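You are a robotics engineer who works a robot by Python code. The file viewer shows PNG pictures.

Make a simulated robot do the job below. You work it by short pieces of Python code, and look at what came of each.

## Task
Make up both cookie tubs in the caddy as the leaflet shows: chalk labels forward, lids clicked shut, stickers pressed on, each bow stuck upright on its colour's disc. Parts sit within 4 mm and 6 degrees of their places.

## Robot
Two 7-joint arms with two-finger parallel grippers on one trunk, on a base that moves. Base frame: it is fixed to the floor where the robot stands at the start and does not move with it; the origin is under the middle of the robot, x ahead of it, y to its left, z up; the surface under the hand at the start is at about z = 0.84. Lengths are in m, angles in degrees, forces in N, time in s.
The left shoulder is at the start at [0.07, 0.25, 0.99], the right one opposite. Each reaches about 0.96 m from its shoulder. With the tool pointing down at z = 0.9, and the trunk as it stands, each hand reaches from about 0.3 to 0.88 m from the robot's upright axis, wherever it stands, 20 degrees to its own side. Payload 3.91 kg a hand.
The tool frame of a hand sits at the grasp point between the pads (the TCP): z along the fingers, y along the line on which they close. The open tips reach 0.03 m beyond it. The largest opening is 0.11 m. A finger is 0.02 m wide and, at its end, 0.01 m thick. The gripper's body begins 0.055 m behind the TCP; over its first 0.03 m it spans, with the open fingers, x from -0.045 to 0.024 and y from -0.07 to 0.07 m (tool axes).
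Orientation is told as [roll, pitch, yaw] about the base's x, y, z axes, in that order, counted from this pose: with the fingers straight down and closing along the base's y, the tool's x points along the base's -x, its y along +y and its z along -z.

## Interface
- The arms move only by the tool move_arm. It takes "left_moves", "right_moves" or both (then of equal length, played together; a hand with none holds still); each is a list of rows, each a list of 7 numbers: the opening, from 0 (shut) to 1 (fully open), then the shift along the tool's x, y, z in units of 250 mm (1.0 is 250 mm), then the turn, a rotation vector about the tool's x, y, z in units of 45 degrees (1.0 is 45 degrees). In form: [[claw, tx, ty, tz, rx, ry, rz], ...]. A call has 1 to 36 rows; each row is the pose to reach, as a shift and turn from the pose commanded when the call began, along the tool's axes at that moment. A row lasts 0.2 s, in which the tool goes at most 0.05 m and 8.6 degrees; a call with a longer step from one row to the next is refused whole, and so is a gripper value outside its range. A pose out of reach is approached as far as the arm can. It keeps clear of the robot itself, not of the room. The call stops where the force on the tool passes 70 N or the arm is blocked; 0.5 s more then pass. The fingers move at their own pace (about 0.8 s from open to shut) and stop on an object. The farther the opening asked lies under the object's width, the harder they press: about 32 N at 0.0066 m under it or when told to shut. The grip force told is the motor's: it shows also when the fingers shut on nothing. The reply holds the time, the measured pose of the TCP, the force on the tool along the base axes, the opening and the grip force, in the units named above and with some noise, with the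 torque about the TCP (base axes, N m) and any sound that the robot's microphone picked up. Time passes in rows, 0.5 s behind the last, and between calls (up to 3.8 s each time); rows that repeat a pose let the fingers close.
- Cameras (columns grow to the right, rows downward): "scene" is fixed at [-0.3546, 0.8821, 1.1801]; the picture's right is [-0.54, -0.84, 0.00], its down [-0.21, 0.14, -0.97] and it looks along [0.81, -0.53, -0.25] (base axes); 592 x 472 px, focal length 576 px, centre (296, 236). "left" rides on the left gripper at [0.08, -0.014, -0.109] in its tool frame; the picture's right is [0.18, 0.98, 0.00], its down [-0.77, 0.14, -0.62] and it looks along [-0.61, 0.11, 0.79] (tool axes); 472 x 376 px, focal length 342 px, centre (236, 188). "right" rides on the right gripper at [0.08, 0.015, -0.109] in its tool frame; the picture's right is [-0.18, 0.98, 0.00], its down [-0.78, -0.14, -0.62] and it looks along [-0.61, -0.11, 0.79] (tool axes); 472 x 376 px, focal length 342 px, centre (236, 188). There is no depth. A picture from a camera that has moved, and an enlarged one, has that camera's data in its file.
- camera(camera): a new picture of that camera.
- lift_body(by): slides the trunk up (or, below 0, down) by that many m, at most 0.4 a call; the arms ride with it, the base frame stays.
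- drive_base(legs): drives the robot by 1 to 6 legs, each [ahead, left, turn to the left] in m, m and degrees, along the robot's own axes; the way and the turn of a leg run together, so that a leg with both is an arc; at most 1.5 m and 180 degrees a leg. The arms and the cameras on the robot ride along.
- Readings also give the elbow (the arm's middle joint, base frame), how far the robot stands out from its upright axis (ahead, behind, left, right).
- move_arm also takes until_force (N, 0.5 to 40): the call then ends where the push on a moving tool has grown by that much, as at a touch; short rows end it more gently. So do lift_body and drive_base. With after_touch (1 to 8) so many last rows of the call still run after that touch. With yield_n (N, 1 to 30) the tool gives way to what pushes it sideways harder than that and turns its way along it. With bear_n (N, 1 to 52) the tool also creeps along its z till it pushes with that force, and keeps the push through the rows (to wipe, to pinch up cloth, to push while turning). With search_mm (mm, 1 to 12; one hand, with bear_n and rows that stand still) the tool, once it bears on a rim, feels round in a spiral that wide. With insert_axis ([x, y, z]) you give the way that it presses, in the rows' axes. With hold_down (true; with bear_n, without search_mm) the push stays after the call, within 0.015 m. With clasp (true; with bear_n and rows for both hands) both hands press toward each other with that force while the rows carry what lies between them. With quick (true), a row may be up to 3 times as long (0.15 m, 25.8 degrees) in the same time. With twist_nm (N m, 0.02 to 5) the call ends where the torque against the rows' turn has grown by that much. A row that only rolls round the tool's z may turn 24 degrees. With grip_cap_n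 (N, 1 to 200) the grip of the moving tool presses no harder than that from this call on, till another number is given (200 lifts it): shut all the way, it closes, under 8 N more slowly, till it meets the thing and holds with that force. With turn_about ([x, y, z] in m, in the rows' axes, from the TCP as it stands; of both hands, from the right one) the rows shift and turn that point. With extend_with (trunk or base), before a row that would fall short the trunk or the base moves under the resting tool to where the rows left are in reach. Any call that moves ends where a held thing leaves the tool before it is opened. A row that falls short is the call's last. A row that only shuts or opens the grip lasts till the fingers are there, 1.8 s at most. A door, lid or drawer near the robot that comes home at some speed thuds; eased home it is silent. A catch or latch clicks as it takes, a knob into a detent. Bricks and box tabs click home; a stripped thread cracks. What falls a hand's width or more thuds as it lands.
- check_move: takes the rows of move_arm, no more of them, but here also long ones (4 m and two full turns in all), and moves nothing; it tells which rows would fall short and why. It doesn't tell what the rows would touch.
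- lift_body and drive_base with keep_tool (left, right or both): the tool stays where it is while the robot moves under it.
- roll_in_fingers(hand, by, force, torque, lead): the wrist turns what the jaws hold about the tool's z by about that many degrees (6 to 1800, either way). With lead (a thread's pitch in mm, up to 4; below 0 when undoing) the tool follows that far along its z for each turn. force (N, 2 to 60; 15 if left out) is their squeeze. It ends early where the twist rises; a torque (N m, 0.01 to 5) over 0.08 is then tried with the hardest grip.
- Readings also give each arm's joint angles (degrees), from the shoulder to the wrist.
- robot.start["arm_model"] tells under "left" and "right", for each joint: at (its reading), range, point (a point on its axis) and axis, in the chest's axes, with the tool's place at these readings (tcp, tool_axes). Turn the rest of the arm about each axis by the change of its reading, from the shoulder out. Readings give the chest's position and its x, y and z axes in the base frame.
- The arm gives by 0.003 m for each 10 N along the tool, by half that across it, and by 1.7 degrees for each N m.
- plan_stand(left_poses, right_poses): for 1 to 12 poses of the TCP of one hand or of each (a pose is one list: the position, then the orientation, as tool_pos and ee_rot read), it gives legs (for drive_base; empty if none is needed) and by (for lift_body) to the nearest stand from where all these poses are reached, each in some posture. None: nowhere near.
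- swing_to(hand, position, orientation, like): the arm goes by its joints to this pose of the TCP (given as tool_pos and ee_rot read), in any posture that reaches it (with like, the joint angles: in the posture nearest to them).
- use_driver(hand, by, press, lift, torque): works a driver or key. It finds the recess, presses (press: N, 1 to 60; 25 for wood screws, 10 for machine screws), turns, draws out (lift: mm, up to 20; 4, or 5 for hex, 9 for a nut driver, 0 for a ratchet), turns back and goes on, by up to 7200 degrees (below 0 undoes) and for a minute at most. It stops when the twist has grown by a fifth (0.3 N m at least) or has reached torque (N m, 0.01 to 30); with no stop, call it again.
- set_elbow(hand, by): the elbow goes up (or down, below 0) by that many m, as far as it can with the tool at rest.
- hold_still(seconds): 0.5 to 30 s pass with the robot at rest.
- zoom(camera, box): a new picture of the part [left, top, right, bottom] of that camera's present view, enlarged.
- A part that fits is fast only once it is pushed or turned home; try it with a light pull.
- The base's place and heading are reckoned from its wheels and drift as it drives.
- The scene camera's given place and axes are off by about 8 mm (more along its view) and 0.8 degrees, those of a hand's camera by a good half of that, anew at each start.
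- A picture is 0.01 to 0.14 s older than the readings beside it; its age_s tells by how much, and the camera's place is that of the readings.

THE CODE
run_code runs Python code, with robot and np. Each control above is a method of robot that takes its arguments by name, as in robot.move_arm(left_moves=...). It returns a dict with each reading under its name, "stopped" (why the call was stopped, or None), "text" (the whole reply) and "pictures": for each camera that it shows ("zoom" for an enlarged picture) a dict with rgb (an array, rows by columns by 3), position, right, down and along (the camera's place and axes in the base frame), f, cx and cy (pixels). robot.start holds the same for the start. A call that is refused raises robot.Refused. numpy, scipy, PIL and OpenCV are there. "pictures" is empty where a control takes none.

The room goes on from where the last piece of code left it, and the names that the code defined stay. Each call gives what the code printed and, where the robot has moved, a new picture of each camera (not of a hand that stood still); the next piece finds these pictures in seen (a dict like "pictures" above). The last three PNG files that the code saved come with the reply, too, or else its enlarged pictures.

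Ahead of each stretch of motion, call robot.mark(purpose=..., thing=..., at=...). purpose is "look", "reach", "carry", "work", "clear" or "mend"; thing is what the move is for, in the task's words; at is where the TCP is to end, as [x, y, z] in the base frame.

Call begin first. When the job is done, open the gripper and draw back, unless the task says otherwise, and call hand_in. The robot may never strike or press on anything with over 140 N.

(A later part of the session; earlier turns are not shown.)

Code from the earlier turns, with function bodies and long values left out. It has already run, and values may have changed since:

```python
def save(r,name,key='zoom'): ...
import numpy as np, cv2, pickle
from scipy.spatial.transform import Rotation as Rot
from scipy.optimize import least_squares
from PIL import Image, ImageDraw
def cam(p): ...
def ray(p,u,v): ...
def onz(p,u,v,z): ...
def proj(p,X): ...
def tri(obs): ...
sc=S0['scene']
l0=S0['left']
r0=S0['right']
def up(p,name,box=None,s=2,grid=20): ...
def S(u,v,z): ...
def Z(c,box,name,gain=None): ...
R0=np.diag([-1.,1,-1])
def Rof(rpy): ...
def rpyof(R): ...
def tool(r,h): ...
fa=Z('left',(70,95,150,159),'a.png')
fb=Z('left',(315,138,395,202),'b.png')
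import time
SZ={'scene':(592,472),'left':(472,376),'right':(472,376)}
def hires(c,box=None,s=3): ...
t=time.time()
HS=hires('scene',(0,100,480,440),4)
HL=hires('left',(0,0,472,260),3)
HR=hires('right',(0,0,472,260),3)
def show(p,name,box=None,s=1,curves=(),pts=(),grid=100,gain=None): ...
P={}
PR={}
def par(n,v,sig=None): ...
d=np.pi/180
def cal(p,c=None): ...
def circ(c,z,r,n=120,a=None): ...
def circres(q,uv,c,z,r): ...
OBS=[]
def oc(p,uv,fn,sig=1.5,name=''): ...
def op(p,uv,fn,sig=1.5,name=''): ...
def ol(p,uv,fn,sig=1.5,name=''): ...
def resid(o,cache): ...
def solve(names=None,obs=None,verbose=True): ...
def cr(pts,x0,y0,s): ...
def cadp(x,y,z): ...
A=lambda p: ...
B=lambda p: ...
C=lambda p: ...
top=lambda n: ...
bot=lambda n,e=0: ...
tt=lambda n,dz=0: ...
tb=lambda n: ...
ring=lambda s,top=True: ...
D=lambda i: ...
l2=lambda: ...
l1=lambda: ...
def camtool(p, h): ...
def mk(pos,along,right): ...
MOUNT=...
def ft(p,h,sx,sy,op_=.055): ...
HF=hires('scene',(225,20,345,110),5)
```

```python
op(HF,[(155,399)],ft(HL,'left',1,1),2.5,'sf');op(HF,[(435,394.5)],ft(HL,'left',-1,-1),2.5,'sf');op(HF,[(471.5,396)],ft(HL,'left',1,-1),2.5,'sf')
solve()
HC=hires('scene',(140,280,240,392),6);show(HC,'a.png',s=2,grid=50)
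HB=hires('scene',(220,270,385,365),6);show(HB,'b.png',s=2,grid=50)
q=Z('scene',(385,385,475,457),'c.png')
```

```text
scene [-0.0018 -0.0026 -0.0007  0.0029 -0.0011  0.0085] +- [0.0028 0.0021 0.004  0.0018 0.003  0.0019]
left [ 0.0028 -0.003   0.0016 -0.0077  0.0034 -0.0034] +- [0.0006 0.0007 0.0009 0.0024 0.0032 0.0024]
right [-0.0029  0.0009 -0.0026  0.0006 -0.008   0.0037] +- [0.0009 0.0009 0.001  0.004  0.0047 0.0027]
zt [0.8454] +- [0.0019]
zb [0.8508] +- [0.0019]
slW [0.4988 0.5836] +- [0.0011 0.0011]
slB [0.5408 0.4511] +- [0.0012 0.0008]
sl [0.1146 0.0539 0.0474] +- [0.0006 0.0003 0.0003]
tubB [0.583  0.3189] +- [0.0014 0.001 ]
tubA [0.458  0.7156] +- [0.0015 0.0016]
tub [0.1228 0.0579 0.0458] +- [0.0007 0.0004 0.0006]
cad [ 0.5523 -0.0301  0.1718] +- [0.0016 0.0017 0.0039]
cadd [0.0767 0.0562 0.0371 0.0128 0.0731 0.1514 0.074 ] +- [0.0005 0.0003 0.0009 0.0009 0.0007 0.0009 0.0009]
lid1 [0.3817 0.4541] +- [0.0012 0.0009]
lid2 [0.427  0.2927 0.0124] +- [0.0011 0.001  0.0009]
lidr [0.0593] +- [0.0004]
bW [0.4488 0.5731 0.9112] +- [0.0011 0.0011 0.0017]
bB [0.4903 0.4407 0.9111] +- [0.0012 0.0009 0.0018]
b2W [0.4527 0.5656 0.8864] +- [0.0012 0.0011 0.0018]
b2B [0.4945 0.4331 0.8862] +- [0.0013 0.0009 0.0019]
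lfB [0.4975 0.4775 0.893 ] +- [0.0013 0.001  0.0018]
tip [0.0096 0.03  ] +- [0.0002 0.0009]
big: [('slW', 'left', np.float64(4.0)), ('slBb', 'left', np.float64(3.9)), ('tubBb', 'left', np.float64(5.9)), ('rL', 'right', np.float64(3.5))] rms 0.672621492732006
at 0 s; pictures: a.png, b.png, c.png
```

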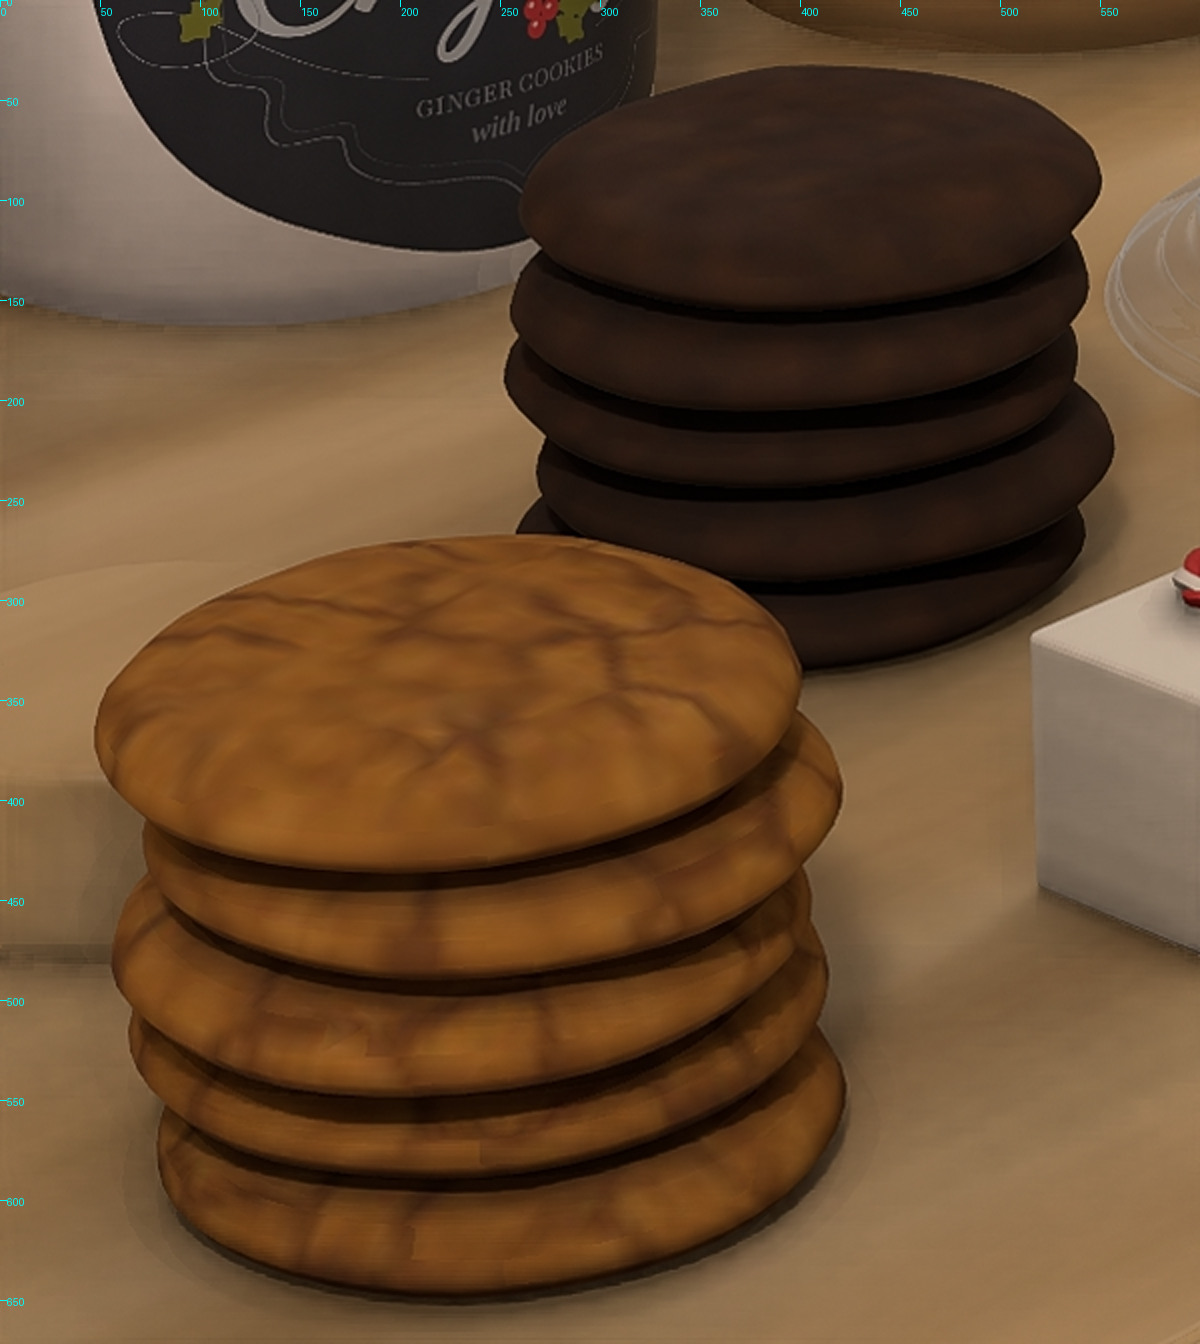

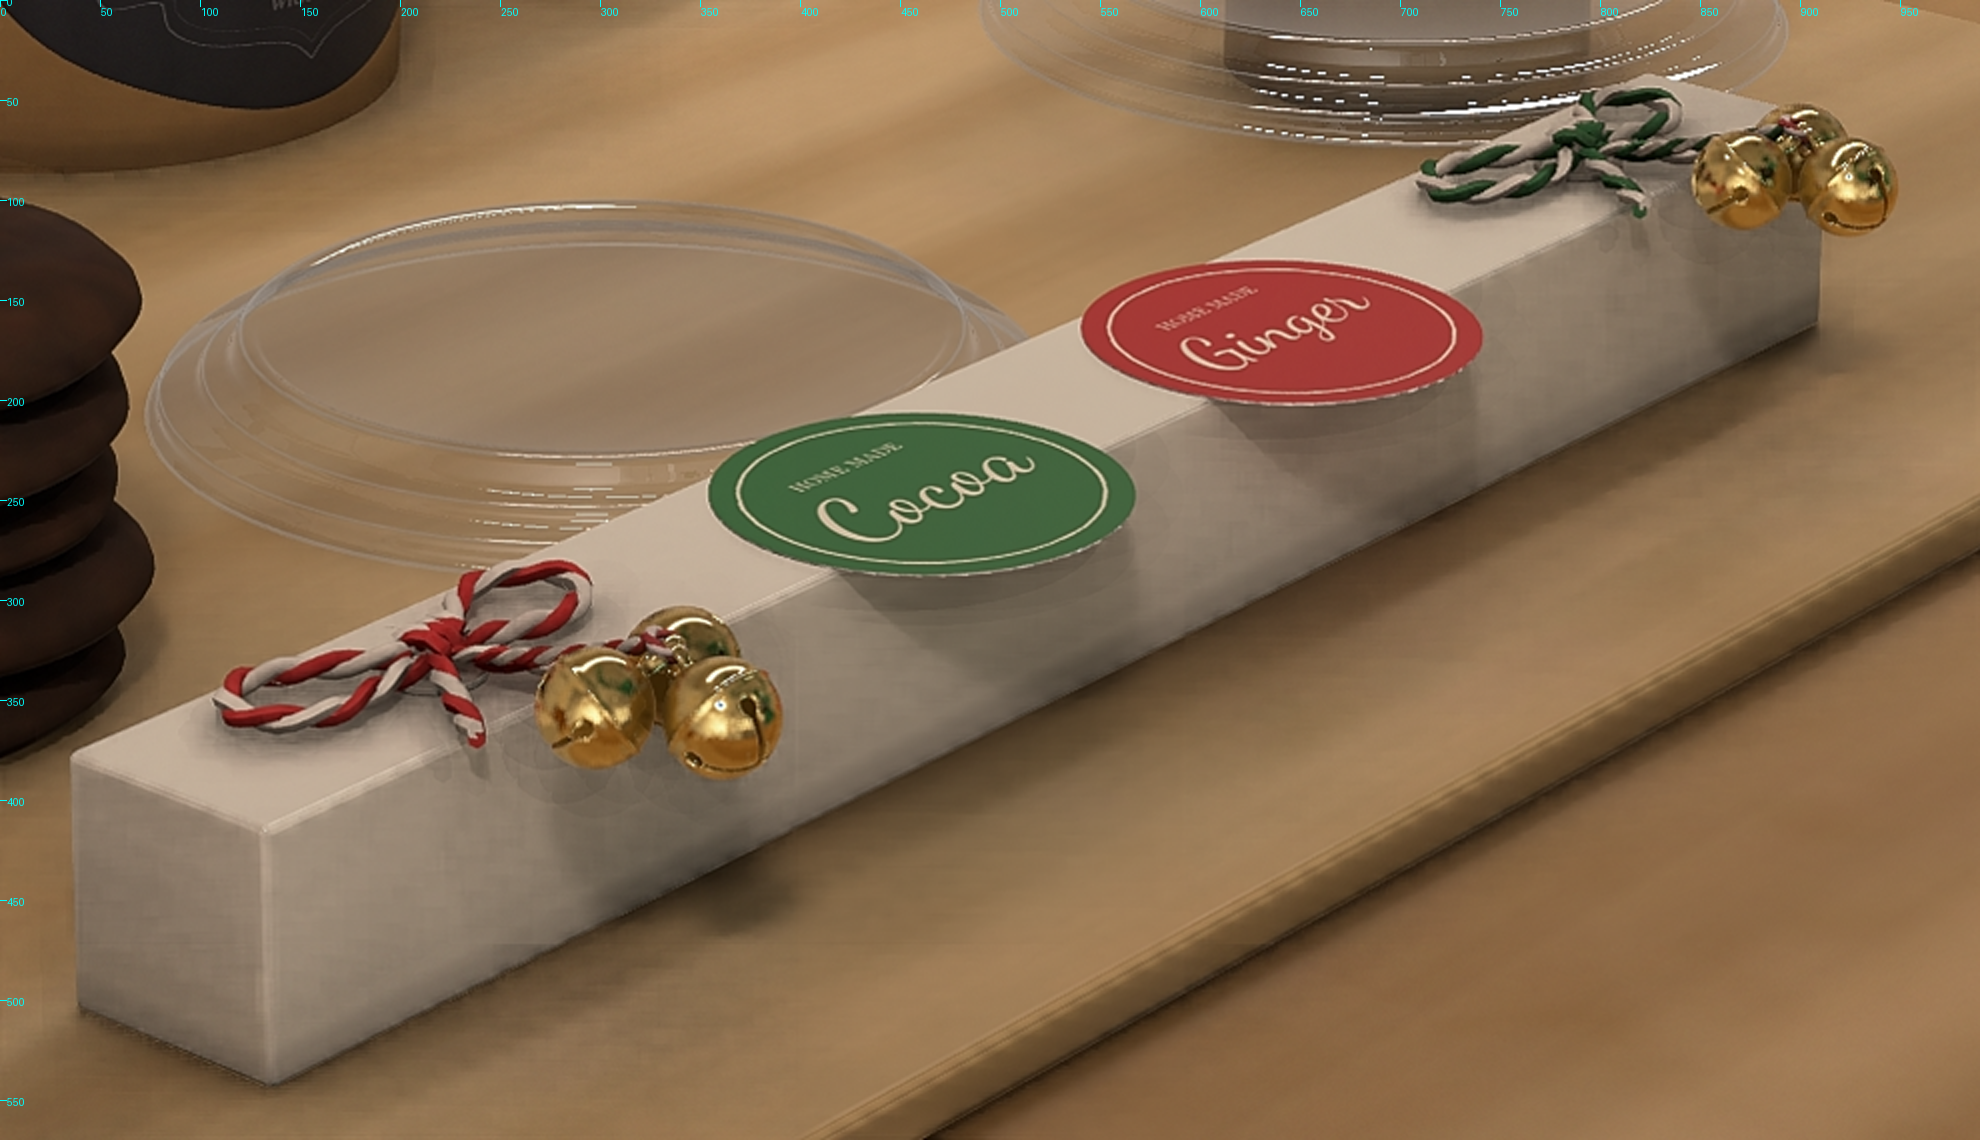

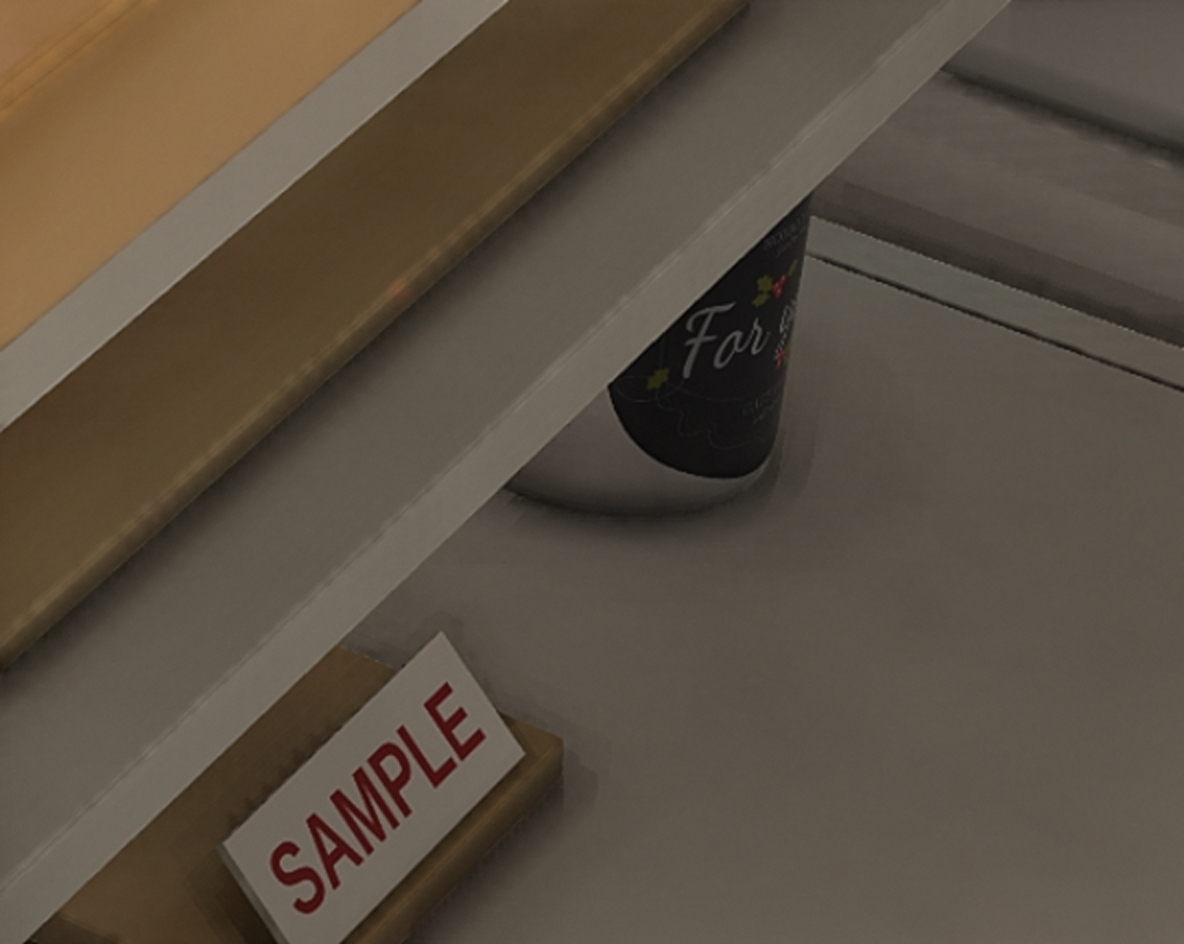

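```python
zb=P['zb'][0];q=cal(HB);qc=cal(HC);qs=cal(HS);ql=cal(HL)
def vert(q,u,v,xy):
    o,dd=ray(q,u,v);t=((np.array(xy[:2])-o[:2])@dd[:2])/(dd[:2]@dd[:2]);return o+t*dd
b0=onz(q,272/2,1086/2,zb);t0=vert(q,265/2,830/2,b0);print('bar',b0,t0);zbar=t0[2]
print('bar corners',[onz(q,u/2,v/2,zbar) for u,v in [(70,757),(265,830),(1645,73)]],onz(q,1818/2,322/2,zb),onz(q,78/2,1008/2,zb))
def fitc(q,uv,z,r0=None):
    X=np.array([onz(q,u,v,z) for u,v in uv])[:,:2]
    s=least_squares(lambda x:circres(q,np.array(uv,float),x[:2],z,x[2] if r0 is None else r0),[*X.mean(0),r0 or np.linalg.norm(X-X.mean(0),axis=1).mean()]);return s.x,np.abs(s.fun).max()
h=lambda p:np.array(p)/2
print('green',fitc(q,h([(708,492),(1136,494),(920,412),(920,574),(780,432),(1070,551)]),zbar+.0005))
print('red',fitc(q,h([(1080,328),(1483,337),(1270,260),(1300,403),(1150,275),(1420,385)]),zbar+.0005))
for n,(u,v,dz) in dict(knot=(432,640,.005),loopL=(218,700,.003),loopR=(590,590,.003),tail=(478,742,.002),b1=(595,707,.003),b2=(722,717,.003),b3=(684,660,.003),gknot=(1582,140,.005),gL=(1417,180,.003),gR=(1682,105,.003),g1=(1742,180,.003),g2=(1848,187,.003),g3=(1800,148,.003)).items(): print(n,onz(q,u/2,v/2,zbar+dz))
print('bell d',60/q['f']*np.linalg.norm(onz(q,300,350,zbar)-q['position']))
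print('ginger bottom',fitc(qc,h([(158,1150),(846,1088),(450,1296),(250,1257),(700,1250)]),zb+.004))
print('cocoa bottom',fitc(qc,h([(516,532),(1085,535),(820,668),(1000,625)]),zb+.004))
for z in (.05,.055,.06):
    print('ginger top',z,fitc(qc,h([(94,735),(802,680),(420,872),(200,835),(680,810)]),zb+z))
    print('cocoa top',z,fitc(qc,h([(520,207),(1102,180),(780,311),(620,288),(980,277)]),zb+z), fitc(ql,[(1057,5),(1270,2),(1145,94),(1220,72)],zb+z))
for z in (.010,.013,.016):
    print('lid top',z,fitc(q,h([(240,325),(966,322),(600,458),(400,436),(600,203)]),zb+z))
for z in (.004,.006,.008):
    print('lid step',z,fitc(q,h([(200,365),(560,507),(350,477)]),zb+z))
print(fitc(q,h([(145,410),(460,570),(300,541)]),zb))
print('puck',fitc(qs,[(519,1010),(590,1040),(545,1032)],zb))
print('label dirs',np.degrees(np.arctan2(*(P['bW'][:2]-P['slW'])[::-1])),np.degrees(np.arctan2(*(P['bB'][:2]-P['slB'])[::-1])))
def oncone(q,u,v,c,z0,r0,k):
    o,dd=ray(q,u,v);t=np.linspace(.2,1.5,130001);X=o+t[:,None]*dd;g=np.hypot(X[:,0]-c[0],X[:,1]-c[1])-(r0+k*(X[:,2]-z0));i=np.argmax(g<0);return X[i],np.degrees(np.arctan2(X[i,1]-c[1],X[i,0]-c[0]))%360
k=(P['sl'][1]+.0007-P['sl'][2])/P['sl'][0];print('taper',np.degrees(k))
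print(oncone(qs,*A([(508,499)])[0],P['slW'],zb,P['sl'][2],k),oncone(qs,*A([(1019,367)])[0],P['slB'],zb,P['sl'][2],k),oncone(qs,*A([(1007,717)])[0],P['slB'],zb,P['sl'][2],k))
print('label edges W',oncone(qs,*A([(211,660)])[0],P['slW'],zb,P['sl'][2],k),oncone(ql,*C([(762,270)])[0],P['slW'],zb,P['sl'][2],k))
print('label edges B',oncone(qs,*A([(757,520)])[0],P['slB'],zb,P['sl'][2],k))
X=tri([(qs,634,608),(ql,*C([(1262,240)])[0])])[0];print('disc',X,np.degrees(np.arctan2(*(X[:2]-P['slW'])[::-1])),np.linalg.norm(X[:2]-P['slW']),130/qs['f']*((X-qs['position'])@qs['along']))
X=tri([(qs,1035,505),(ql,*C([(121,373)])[0])])[0];print('disc',X,np.degrees(np.arctan2(*(X[:2]-P['slB'])[::-1]))%360,np.linalg.norm(X[:2]-P['slB']))
```

```text
bar [0.2312 0.5817 0.8508] [0.2314 0.582  0.8796]
bar corners [array([0.2582, 0.591 , 0.8796]), array([0.2314, 0.582 , 0.8796]), array([0.3483, 0.3075, 0.8796])] [0.3197 0.2991 0.8508] [0.258  0.5908 0.8508]
green (array([0.2723, 0.4751, 0.0247]), np.float64(0.6235394610420895))
red (array([0.293 , 0.4089, 0.0247]), np.float64(0.7536932422272976))
knot [0.2549 0.5493 0.8846]
loopL [0.257  0.5741 0.8826]
loopR [0.2619 0.5255 0.8826]
tail [0.235  0.5549 0.8816]
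b1 [0.2343 0.541  0.8826]
b2 [0.225  0.5309 0.8826]
b3 [0.24   0.5266 0.8826]
gknot [0.3194 0.3414 0.8846]
gL [0.3227 0.3659 0.8826]
gR [0.3282 0.3174 0.8826]
g1 [0.3006 0.3298 0.8826]
g2 [0.2913 0.3198 0.8826]
g3 [0.3064 0.3152 0.8826]
bell d 0.013068404853854071
ginger bottom (array([0.2321, 0.661 , 0.033 ]), np.float64(1.8095898631996208))
cocoa bottom (array([0.345 , 0.5795, 0.0338]), np.float64(0.03271802254867364))
ginger top 0.05 (array([0.2291, 0.6656, 0.0331]), np.float64(3.213043250378213))
cocoa top 0.05 (array([0.3372, 0.5793, 0.0331]), np.float64(2.1365832154248445)) (array([0.3467, 0.5671, 0.0376]), np.float64(3.9232804052874126))
ginger top 0.055 (array([0.2188, 0.6695, 0.0325]), np.float64(3.2130432454683606))
cocoa top 0.055 (array([0.3249, 0.5847, 0.0325]), np.float64(2.1365832129822424)) (array([0.3464, 0.565 , 0.0371]), np.float64(3.9232805449598174))
ginger top 0.06 (array([0.2085, 0.6734, 0.0319]), np.float64(3.2130432473612247))
cocoa top 0.06 (array([0.3127, 0.5901, 0.0319]), np.float64(2.1365832113308234)) (array([0.3461, 0.563 , 0.0366]), np.float64(3.9232806112524057))
lid top 0.01 (array([0.3827, 0.453 , 0.0474]), np.float64(1.1627198375045293))
lid top 0.013 (array([0.3759, 0.457 , 0.047 ]), np.float64(1.1627198375317904))
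lid top 0.016 (array([0.369 , 0.461 , 0.0465]), np.float64(1.1627198362460949))
lid step 0.004 (array([0.3865, 0.4505, 0.0532]), np.float64(3.526138892511747e-13))
lid step 0.006 (array([0.3819, 0.4532, 0.0529]), np.float64(4.454070180014828e-13))
lid step 0.008 (array([0.3774, 0.4558, 0.0526]), np.float64(6.68110527002224e-13))
(array([0.3808, 0.4586, 0.056 ]), np.float64(1.546815005086901e-13))
puck (array([0.3207, 0.6621, 0.0323]), np.float64(1.5021921730407535e-11))
label dirs -168.12378776457598 -168.3171138121716
taper 3.5622600731165006
(array([0.4481, 0.5676, 0.9426]), np.float64(197.585223453369)) (array([0.4902, 0.435 , 0.9423]), np.float64(197.6709678350301)) (array([0.4949, 0.4366, 0.8628]), np.float64(197.53972318540357))
label edges W (array([0.4642, 0.6217, 0.9151]), np.float64(132.3301879254701)) (array([0.4905, 0.5345, 0.8896]), np.float64(260.3821644140148))
label edges B (array([0.5066, 0.4893, 0.9124]), np.float64(131.9190616227537))
disc [0.447  0.6074 0.9415] 155.37193370502078 0.05702597471842131 0.048303602805510014
disc [0.5106 0.4019 0.9421] 238.47550474877193 0.05775551952872006
at 0 s; pictures: none, as the robot has not moved
```

```python
from scipy.spatial.transform import Slerp
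CMD={'left':[np.array([.4017,.4151,1.1930]),R0.copy(),1.0],'right':[np.array([.4189,.0603,1.1410]),R0.copy(),1.0]}
def Rz(a): return Rot.from_euler('z',a,degrees=True).as_matrix()
def Rx(a): return Rot.from_euler('x',a,degrees=True).as_matrix()
def Ry(a): return Rot.from_euler('y',a,degrees=True).as_matrix()
def RT(yaw=0,pitch=0,roll=0): return Rz(yaw)@Ry(pitch)@Rx(roll)@R0   # pitch<0: fingers point ahead; roll>0: fingers point to the left
def row(h,p,R,g):
    p0,Rc,_=CMD[h]
    return [float(np.clip(g,0,1))]+list(map(float,Rc.T@(np.array(p)-p0)/.25))+list(map(float,Rot.from_matrix(Rc.T@R).as_rotvec(degrees=True)/45))
def chk(h,poses):
    r=robot.check_move(**{h+'_moves':[row(h,p,R,1) for p,R in poses]});return r['text']
def dense(h,wps,blend=.06,v=.044,w=7.6):
    # wps: (p,R,g[,speed factor of the leg]); gives a densely sampled, corner-rounded path
    p0,Rc,g0=CMD[h];W=[(p0,Rc,g0,1)]
    for x in wps:
        x=list(x)+[None]*(4-len(x));W.append((W[-1][0] if x[0] is None else np.array(x[0],float),W[-1][1] if x[1] is None else x[1],W[-1][2] if x[2] is None else x[2],x[3] or 1))
    n=len(W)-1;u=np.linspace(0,n,n*100+1);Pp=np.array([x[0] for x in W])
    pos=np.array([np.interp(u,range(n+1),Pp[:,i]) for i in range(3)]).T
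    L=np.linalg.norm(np.diff(Pp,axis=0),axis=1)
    for k in range(1,n):
        if min(L[k-1],L[k])<1e-4: continue
        b=min(blend,.45*L[k-1],.45*L[k]);a0,a1=b/L[k-1],b/L[k]
        A_=Pp[k]+(Pp[k-1]-Pp[k])*a0;B_=Pp[k]+(Pp[k+1]-Pp[k])*a1
        m=(u>=k-a0)&(u<=k+a1);t=np.where(u[m]<k,.5*(u[m]-(k-a0))/a0,.5+.5*(u[m]-k)/a1)[:,None]
        pos[m]=(1-t)**2*A_+2*t*(1-t)*Pp[k]+t*t*B_
    rot=Slerp(range(n+1),Rot.from_matrix([x[1] for x in W]))(u);g=np.interp(u,range(n+1),[x[2] for x in W])
    sp=np.array([W[min(int(x)+1,n)][3] for x in (u[:-1]+u[1:])/2])
    c=np.maximum(np.linalg.norm(np.diff(pos,axis=0),axis=1)/v,np.degrees((rot[:-1].inv()*rot[1:]).magnitude())/w)/sp
    c=np.maximum(c,np.abs(np.diff(g))/.25)+1e-6
    return np.r_[0,np.cumsum(c)],pos,rot,g
def sample(Dn,n):
    c,pos,rot,g=Dn;T=c[-1];vel=np.minimum(1,np.minimum(np.arange(1,n+1),np.arange(n,0,-1))/2.5);s=np.cumsum(vel)/vel.sum()*T;s[-1]=T
    return list(zip(np.array([np.interp(s,c,pos[:,i]) for i in range(3)]).T,Slerp(c,rot)(s).as_matrix(),np.interp(s,c,g)))
LOG=[];LAST={}
def after(r,ends,quiet=False):
    for h in ('left','right'):
        if h+'_tool_pos' not in r: continue
        p,R=tool(r,h)
        if h in ends:
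            if r['stopped']: CMD[h]=[p,R,ends[h][2]]
            else: CMD[h]=list(ends[h])
            e=p-CMD[h][0];er=Rot.from_matrix(R@CMD[h][1].T).as_rotvec(degrees=True);LOG.append((h,e,er))
            if not quiet: print(h,'pos',p,'rot',r[h+'_ee_rot'],'err mm',np.round(e*1000,1),np.round(er,1),'F',r[h+'_force'],'T',r[h+'_torque'],'open',r[h+'_opening'],'grip',r[h+'_grasp_force'],'q',r[h+'_joint angles'])
    LAST.clear();LAST.update(r)
    keys=('left_','right_','trunk','robot x','stands','chest')
    print(' | '.join(l for l in r['text'].split('\n') if not l.startswith(keys)),'| stopped:',r['stopped'])
    return r
def go(left=None,right=None,hold=0,n=None,blend=.06,dry=False,**kw):
    Ds={h:dense(h,w,blend) for h,w in (('left',left),('right',right)) if w}
    n=n or max(int(np.ceil(max(Dn[0][-1] for Dn in Ds.values())+1.7)),2)
    ps={h:sample(Dn,n) for h,Dn in Ds.items()}
    for h in ps: ps[h]+= [ps[h][-1]]*hold
    a={h+'_moves':[row(h,*x) for x in ps[h]] for h in ps}
    if dry: print(n,robot.check_move(**{k:v[:36] for k,v in a.items()})['text']);return
    assert n+hold<=36,n
    return after(robot.move_arm(**a,**kw),{h:ps[h][-1] for h in ps})
def grip(h,g,n=1,**kw):
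    p,R,_=CMD[h];return after(robot.move_arm(**{h+'_moves':[[float(g),0,0,0,0,0,0]]*n},**kw),{h:(p,R,g)})
rL=cadp(0,P['cadd'][0],0);rR=cadp(0,-P['cadd'][0],0);print(rL,rR)
for n,ps in dict(slW=[((.53,.625,1.05),RT(-35)),((.53,.625,.96),RT(-35)),((.53,.625,1.12),RT(-35)),((.57,.085,1.12),RT(-43)),((.57,.085,.97),RT(-43))],
   tub=[((.55,.32,1.13),RT(0)),((.565,-.06,1.13),RT(0)),((.565,-.06,.98),RT(0))],
   cook=[((.232,.661,1.05),RT(17)),((.232,.661,.88),RT(17)),((.232,.661,1.05),RT(17)),((.54,.045,1.05),RT(0)),((.54,.045,.95),RT(0))],
   bar=[((.29,.41,1.0),RT(17)),((.29,.41,.9),RT(17)),((.25,.55,.9),RT(17)),((.25,.55,1.05),RT(17)),((.42,.14,1.0),RT(-32,-90)),((.47,.09,.95),RT(-32,-90))]).items(): print(n,chk('left',ps))
print('right',chk('right',[((.40,-.25,1.12),RT(30)),((.42,-.3,1.05),RT(50,-50))]))
print('right',chk('right',[((.32,.33,1.05),RT(17)),((.32,.33,.9),RT(17)),((.32,.33,1.05),RT(17)),((.45,-.2,1.0),RT(52,-90)),((.51,-.17,.95),RT(52,-90))]))
```

```text
[0.5392 0.0455 0.8454] [ 0.5654 -0.1057  0.8454]
slW left hand would fall short: row 4, 5 (row 4: joint 2 at its end (1 is at the shoulder); short by 0.092 m and 2.0 degrees; another posture of the arm reaches the last pose; with extend_with the robot looks for a place from which the rows are in reach)
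tub left hand would fall short: row 2, 3 (row 2: joint 2 at its end (1 is at the shoulder); short by 0.233 m and 0.0 degrees; another posture of the arm reaches the last pose; with extend_with the robot looks for a place from which the rows are in reach)
cook left hand would fall short: row 4, 5 (row 4: joint 2 at its end (1 is at the shoulder); short by 0.082 m and 2.0 degrees; another posture of the arm reaches the last pose; with extend_with the robot looks for a place from which the rows are in reach)
bar left hand would fall short: row 5, 6 (row 5: joint 4 at its end (1 is at the shoulder); short by 0.25 m and 56.0 degrees; the last pose is in reach with the trunk moved by 0.1 m; with extend_with the robot looks for a place from which the rows are in reach)
right every row is in reach
right right hand would fall short: row 1, 2, 3, 4, 5 (row 1: the arm would meet the robot's body; short by 0.066 m and 3.0 degrees; another posture of the arm reaches the last pose; with extend_with the robot looks for a place from which the rows are in reach)
at 0 s; pictures: scene
```

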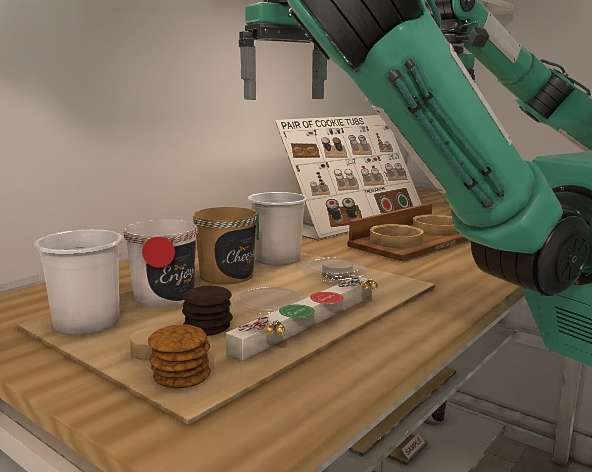

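```python
AM=robot.start['arm_model'];CH=np.array(robot.start['chest position']);CA=np.array(robot.start['chest axes']).T
def fk(h,q,lift=0):
    m=AM[h];R=np.eye(3);t=np.zeros(3);pts=[]
    for i in range(7):
        a=np.array(m['axis'][i]);a=a/np.linalg.norm(a);p=np.array(m['point'][i]);pts.append(R@p+t)
        Ri=Rot.from_rotvec(a*np.radians(q[i]-m['at'][i])).as_matrix();t=t+R@(p-Ri@p);R=R@Ri
    o=CH+[0,0,lift]
    return o+CA@(R@np.array(m['tcp'])+t),CA@R@np.array(m['tool_axes']).T,[o+CA@x for x in pts]
print(fk('left',AM['left']['at']))
def ik(h,p,R,lift,q0,wm=.01):
    rg=np.array(AM[h]['range']);mid=rg.mean(1);half=(rg[:,1]-rg[:,0])/2
    def f(q):
        a,B,_=fk(h,q,lift);return np.r_[(a-p)*10,Rot.from_matrix(B@R.T).as_rotvec(),wm*((q-mid)/half)**3]
    s=least_squares(f,np.clip(q0,rg[:,0]+.1,rg[:,1]-.1),bounds=(rg[:,0],rg[:,1]),x_scale=30,max_nfev=60);q=s.x
    return q,np.linalg.norm(s.fun[:6]),np.minimum(q-rg[:,0],rg[:,1]-q).min(),fk(h,q,lift)[2][3]
KL=dict(slW=((.53,.625,.96),RT(-35)),slWup=((.53,.625,1.12),RT(-35)),tubA=((.46,.76,.97),RT(0)),cadLup=((.55,.09,1.13),RT(0)),cadRup=((.565,-.06,1.13),RT(0)),cadR=((.565,-.106,.95),RT(0)),cook=((.232,.661,.88),RT(17)),stick=((.29,.41,.9),RT(17)),gbow=((.31,.33,.9),RT(17)),bowL=((.47,.09,.95),RT(-32,-70)))
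KR=dict(park=((.42,-.3,1.05),RT(50,-40)),gbow=((.31,.33,.9),RT(17)),bowR=((.51,-.17,.95),RT(52,-70)),hold=((.54,.045,1.02),RT(0)))
for lift in (.15,.3):
    print('lift',lift)
    for h,K,q0 in (('left',KL,[60,40,-20,90,100,-70,0]),('left',KL,[60,40,40,90,-100,-70,0]),('right',KR,[80,20,-50,90,100,-80,90])):
        for n,(p,R) in K.items():
            q,e,m,el=ik(h,np.array(p),R,lift,np.array(q0,float));print(h,n,np.round(q),round(e,3),round(m),el)
```

```text
(array([0.4001, 0.4124, 1.1957]), array([[-1.    , -0.0008,  0.002 ],
       [-0.0008,  1.    ,  0.0008],
       [-0.002 ,  0.0008, -1.    ]]), [array([0.0711, 0.1732, 0.9901]), array([0.0711, 0.2488, 0.9901]), array([0.0668, 0.3383, 1.0699]), array([0.0745, 0.5413, 1.2636]), array([0.1796, 0.5096, 1.3123]), array([0.3997, 0.4123, 1.3857]), array([0.3998, 0.4123, 1.3307])])
lift 0.15
left slW [ 66.  79. -60.  85.  85. -96. -30.] 0.001 19 [0.1616 0.6379 1.1112]
left slWup [ 117.   75.  -99.   80.   94. -108.  -31.] 0.0 7 [0.1787 0.6311 1.1921]
left tubA [ 70.  87. -66.  73.  88. -94. -15.] 0.0 21 [0.1077 0.6476 1.1355]
left cadLup [117.  29. -99.  98. 114. -91.  68.] 0.0 24 [0.3922 0.4249 1.3023]
left cadRup [114.   8. -96.  82. 114. -91.  72.] 0.0 24 [0.4352 0.2867 1.3027]
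left cadR [ 96.   3. -97.  82.  97. -84.  78.] 0.0 26 [0.4699 0.2502 1.1776]
left cook [ 50. 122. -82. 115.  98. -57.   9.] 0.0 25 [-0.0757  0.5991  1.2671]
left stick [ 20. 109. -41. 144.  85. -63.  62.] 0.005 0 [0.0449 0.6304 1.2588]
left gbow [ 29.  81. -37. 144.  83. -92.  76.] 0.095 0 [0.12   0.6423 1.0841]
left bowL [ 26.  43. -50. 143.   6. -61.  46.] 0.0 1 [0.2165 0.5128 0.8763]
left slW [  94.   -1.   93.   85.  -94.  -88. -119.] 0.0 22 [0.4708 0.2595 1.1642]
left slWup [ 111.   -0.   91.   80. -111.  -93. -115.] 0.0 22 [0.4451 0.2654 1.2824]
left tubA [ 93.  18.  90.  73. -93. -90. -91.] 0.0 25 [0.4456 0.3898 1.1579]
left cadLup [  39.  -23.  -16.  125.  -32. -115.   -3.] 0.949 0 [0.3185 0.0873 0.8697]
left cadRup [112.   8. -92.  82. 111. -94.  73.] 0.0 21 [0.4418 0.2879 1.2867]
left cadR [ 82.   3. -80.  82.  81. -99.  78.] 0.0 16 [0.4682 0.248  1.0881]
left cook [  95.   16.  103.  115.  -88.  -75. -114.] 0.0 29 [0.4492 0.3777 1.1692]
left stick [  64.  -23.   80.  143.  -75. -115.  -98.] 0.145 0 [0.4106 0.1107 0.9786]
left gbow [   4.  -23.    8.  144.  -66. -115.  -37.] 0.64 0 [0.1149 0.0949 0.7729]
left bowL [ 14.  33. -36. 143.  11. -63.  29.] 0.0 1 [0.1689 0.4557 0.8114]
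right park [ 44.  93. -34. 139. 101. -56.  -3.] 0.0 5 [ 0.0782 -0.6513  1.1566]
right gbow [ 78. -23. -90.  86.  78. -82.  92.] 0.244 0 [ 0.4232 -0.0765  1.0633]
right bowR [ 30.  64. -44. 131.  58. -26.   8.] 0.0 13 [ 0.1765 -0.6046  0.9838]
right hold [105.  12. -98.  93. 104. -85.  80.] 0.0 30 [ 0.4539 -0.3142  1.2397]
lift 0.3
left slW [ 44.  75. -53.  82.  80. -81. -31.] 0.0 34 [0.1646 0.6302 1.2114]
left slWup [ 75.  79. -69.  85.  87. -96. -30.] 0.001 19 [0.1615 0.6386 1.2727]
left tubA [ 44.  84. -58.  70.  91. -75. -16.] 0.0 40 [0.1206 0.6446 1.2539]
left cadLup [ 101.   31. -100.  104.   99.  -84.   72.] 0.0 31 [0.4195 0.4349 1.3567]
left cadRup [ 99.   9. -98.  88. 100. -84.  77.] 0.0 31 [0.464  0.295  1.3528]
left cadR [ 76.   2. -94.  77.  78. -82.  76.] 0.0 25 [0.4598 0.2453 1.1936]
left cook [ 16. 108. -76. 106.  96. -30.  15.] 0.0 38 [0.0468 0.6359 1.39  ]
left stick [ 10.  91. -53. 134.  58. -60.  69.] 0.0 10 [0.0843 0.6491 1.2846]
left gbow [ 31.  77. -70. 137.  54. -74.  79.] 0.0 7 [0.1322 0.6349 1.2029]
left bowL [  8.  41. -51. 128. -13. -39.  48.] 0.0 16 [0.1276 0.5006 0.9838]
left slW [  65.   -0.   80.   82.  -64.  -95. -113.] 0.0 20 [0.4361 0.2674 1.1263]
left slWup [  96.   -1.   94.   85.  -96.  -87. -119.] 0.0 22 [0.4697 0.2599 1.3281]
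left tubA [ 76.  18.  95.  70. -78. -84. -89.] 0.0 31 [0.4338 0.3925 1.1996]
left cadLup [  25.  -23.  -14.  121.  -29. -115.   -2.] 0.61 0 [0.2446 0.0882 0.9668]
left cadRup [  33.  -23.  -24.  105.   -7. -115.   27.] 0.536 0 [0.2852 0.0849 0.994 ]
left cadR [  32.  -23.  -27.   79.   -4. -115.   33.] 0.036 0 [0.2777 0.0841 0.9891]
left cook [  69.   13.  113.  106.  -65.  -79. -109.] 0.0 34 [0.429  0.3566 1.1463]
left stick [   6.  -23.   50.  136.  -23. -115.  -46.] 0.086 0 [0.1248 0.1066 0.9195]
left gbow [  -6.  -23.   28.  138.  -20. -115.  -25.] 0.09 0 [0.0495 0.1013 0.9184]
left bowL [ -2.  33. -38. 128.  -3. -38.  30.] 0.0 16 [0.0776 0.4582 0.9487]
right park [ 21.  90. -40. 137.  77. -37.  -2.] 0.0 7 [ 0.0901 -0.6512  1.2833]
right gbow [ 50. -23. -90.  77.  50. -87.  81.] 0.181 0 [ 0.3473 -0.0765  1.0586]
right bowR [ 22.  59. -55. 118.  52. -10.  -2.] 0.0 26 [ 0.1628 -0.5855  1.0894]
right hold [ 88.  12. -99.  93.  87. -81.  82.] 0.0 34 [ 0.4664 -0.3129  1.2716]
at 0 s; pictures: none, as the robot has not moved
```

```python
robot.mark(purpose='reach',thing='white Enjoy sleeve',at=[.53,.625,.97])
r=robot.lift_body(by=.32,keep_tool='both');after(r,{h:tuple(CMD[h]) for h in CMD});print(r['text'])
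TESTS=dict(slW=[((.53,.625,1.05),RT(-35)),((.53,.625,.96),RT(-35)),((.53,.625,1.12),RT(-35)),((.57,.085,1.12),RT(-43)),((.57,.085,.97),RT(-43))],
   tub=[((.55,.32,1.13),RT(0)),((.565,-.06,1.13),RT(0)),((.565,-.06,.98),RT(0))],
   cook=[((.232,.661,1.05),RT(17)),((.232,.661,.88),RT(17)),((.232,.661,1.05),RT(17)),((.54,.045,1.05),RT(0)),((.54,.045,.95),RT(0))],
   bar=[((.29,.41,1.0),RT(17)),((.29,.41,.9),RT(17)),((.25,.55,.9),RT(17)),((.25,.55,1.05),RT(17)),((.42,.14,1.0),RT(-32,-70)),((.47,.09,.95),RT(-32,-70))])
for n,ps in TESTS.items(): print(n,chk('left',ps))
```

```text
left pos [0.4029 0.4151 1.1912] rot [-0.2, 0.1, 0.1] err mm [ 1.2  0.  -1.8] [-0.2  0.1  0.1] F [0.9, -0.5, -0.1] T [-0.02, -0.02, 0.03] open 0.1103 grip 0.1 q [-4.4, 110.8, 6.2, 128.0, 107.5, -78.6, 38.2]
right pos [0.4183 0.0605 1.1393] rot [-0.1, 0.1, 0.0] err mm [-0.6  0.2 -1.7] [-0.1  0.1  0. ] F [0.0, 0.0, 0.2] T [-0.02, 0.0, -0.01] open 0.11 grip 0.1 q [89.3, 11.3, -86.0, 112.1, 90.7, -93.8, 100.8]
clock: 5.2 | stopped: None
clock: 5.2
left_tool_pos: [0.4029, 0.4151, 1.1912]
left_ee_rot: [-0.2, 0.1, 0.1]
left_force: [0.9, -0.5, -0.1]
left_torque: [-0.02, -0.02, 0.03]
left_opening: 0.1103
left_grasp_force: 0.1
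left_joint angles: [-4.4, 110.8, 6.2, 128.0, 107.5, -78.6, 38.2]
left_elbow: [0.1009, 0.6244, 1.454]
right_tool_pos: [0.4183, 0.0605, 1.1393]
right_ee_rot: [-0.1, 0.1, 0.0]
right_force: [0.0, 0.0, 0.2]
right_torque: [-0.02, 0.0, -0.01]
right_opening: 0.11
right_grasp_force: 0.1
right_joint angles: [89.3, 11.3, -86.0, 112.1, 90.7, -93.8, 100.8]
right_elbow: [0.4661, -0.308, 1.3072]
trunk travel left (down, up): [-0.745, 0.195]
robot x, y, heading: [0.0002, -0.0024, -0.1]
stands out: [0.531, 0.29, 0.711, 0.37]
chest position: [0.0037, 0.0027, 1.3096]
chest axes: [[1.0, 0.0, -0.0031], [0.0, 1.0, -0.0017], [0.0031, 0.0017, 1.0]]
slW left hand would fall short: row 4, 5 (row 4: joint 1, 2 at its end (1 is at the shoulder); short by 0.07 m and 1.0 degrees; another posture of the arm reaches the last pose; with extend_with the robot looks for a place from which the rows are in reach)
tub left hand would fall short: row 2, 3 (row 2: joint 1, 2 at its end (1 is at the shoulder); short by 0.206 m and 0.0 degrees; another posture of the arm reaches the last pose; with extend_with the robot looks for a place from which the rows are in reach)
cook every row is in reach
bar left hand would fall short: row 5, 6 (row 5: joint 4 at its end (1 is at the shoulder); short by 0.327 m and 62.0 degrees; another posture of the arm reaches the last pose; with extend_with the robot looks for a place from which the rows are in reach)
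at 5 s; pictures: scene
```

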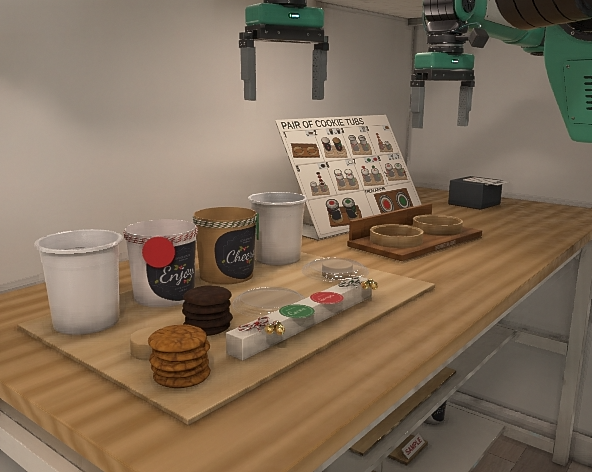

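```python
H1=hires('scene',(330,0,560,140),4);show(H1,'a.png',s=1.5,grid=50)
H2=hires('scene',(340,160,520,270),5);show(H2,'b.png',s=1.6,grid=50)
HL2=hires('left',(0,0,472,260),2);HR2=hires('right',(0,0,472,260),3);show(HR2,'c.png')
print(camtool(HL2,'left'),camtool(HR2,'right'))
```

```text
(array([0.4014, 0.4148, 1.1901]), array([[-1.    ,  0.001 , -0.0022],
       [ 0.0011,  1.    , -0.0025],
       [ 0.0022, -0.0025, -1.    ]])) (array([0.4194, 0.0599, 1.1379]), array([[-1.    , -0.0018, -0.0029],
       [-0.0018,  1.    , -0.001 ],
       [ 0.0029, -0.001 , -1.    ]]))
at 5 s; pictures: a.png, b.png, c.png
```

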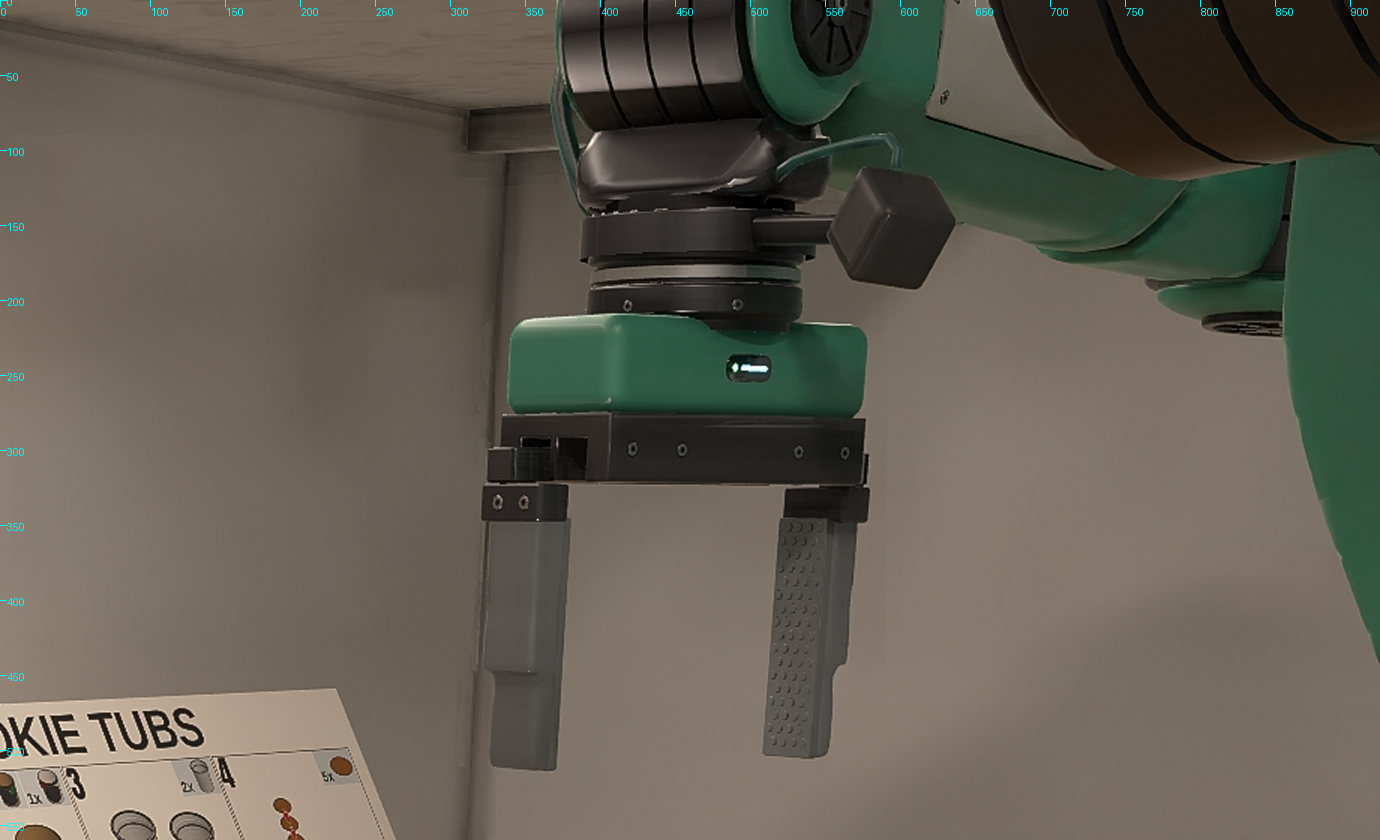

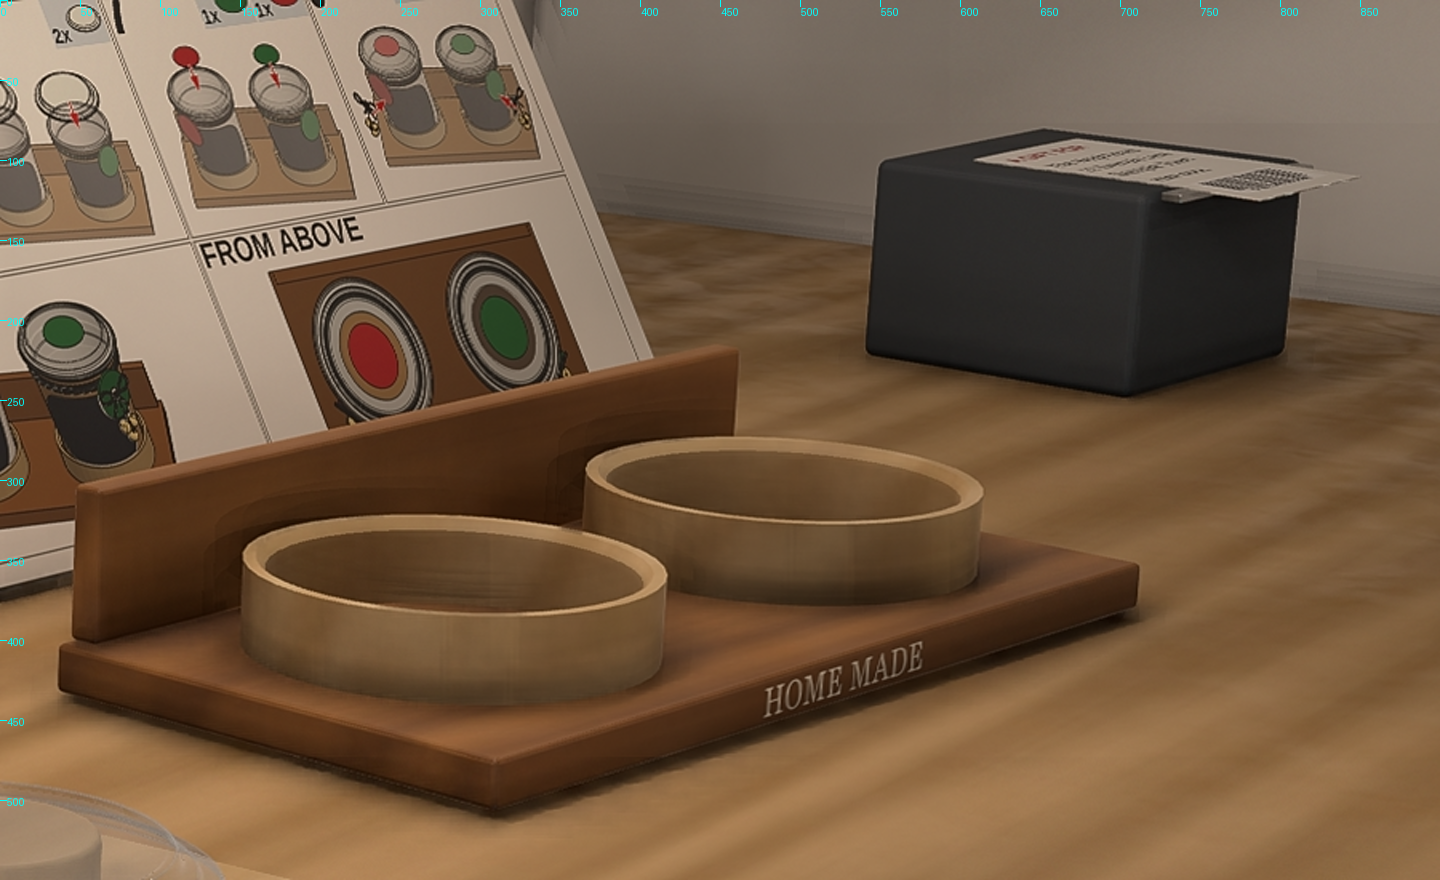

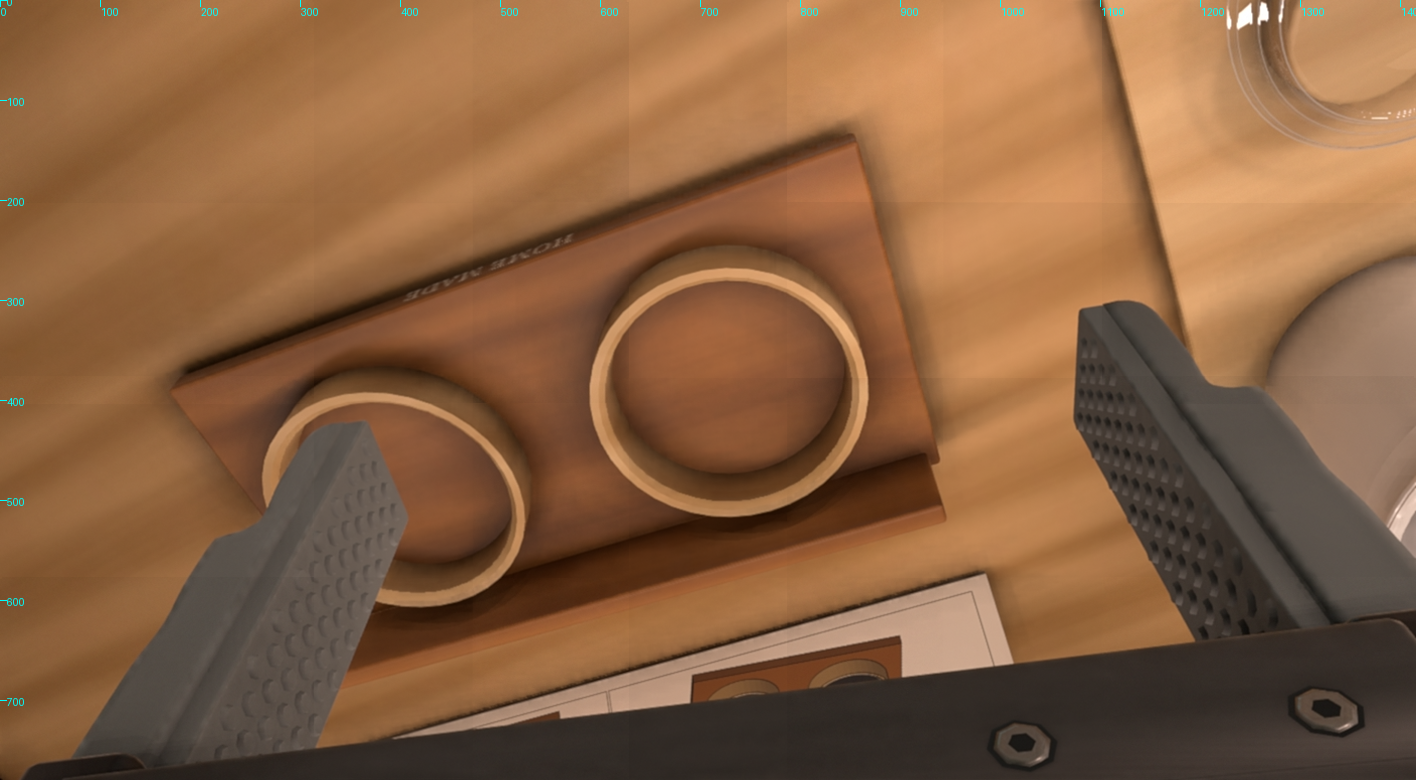

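```python
sc['cam']='scene';l0['cam']='left';r0['cam']='right'
qs0=cal(sc);zt=P['zt'][0]
print('corner base',onz(qs0,413,187,zt),'right wall',onz(cal(H2),1400/1.6,312/1.6,zt),onz(cal(H2),620/1.6,213/1.6,zt))
print('rear edge',onz(qs0,0,293,zt),onz(qs0,40,282,zt),onz(cal(HL),420,742,zt),onz(cal(HL),1410,652,zt))
print('front edge',onz(qs0,220,471,zt),onz(qs0,520,286,zt),onz(qs0,590,232,zt))
c=onz(qs0,413,187,zt);q=cal(H1)
print('shelf',vert(q,505/1.5,110/1.5,c),vert(q,505/1.5,152/1.5,c))
zs=vert(q,505/1.5,110/1.5,c)[2]
print(onz(q,465/1.5,112/1.5,zs),onz(q,0,25/1.5,zs),onz(qs0,513,13,zs))
print('leaflet top',tri([(cal(HS),1102,80),(cal(HS),1102.01,80)])[0]*0, onz(cal(HS),1275,560,zt))
up(sc,'a.png',(400,0,592,100),6,20)
```

```text
corner base [ 1.0849 -0.5317  0.8454] right wall [ 0.7608 -0.6536  0.8454] [ 1.0826 -0.5508  0.8454]
rear edge [0.6681 0.8051 0.8454] [0.6926 0.7392 0.8454] [0.8379 0.3066 0.8454] [0.6551 0.8866 0.8454]
front edge [0.0598 0.695  0.8454] [0.235  0.032  0.8454] [ 0.3947 -0.4505  0.8454]
shelf [ 1.1047 -0.511   1.3961] [ 1.1038 -0.5119  1.3747]
[ 1.1246 -0.5007  1.3961] [ 0.9963 -0.0952  1.3961] [ 0.8275 -0.6429  1.3961]
leaflet top [-0.  0.  0.] [0.6728 0.1563 0.8454]
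at 5 s; pictures: a.png
```

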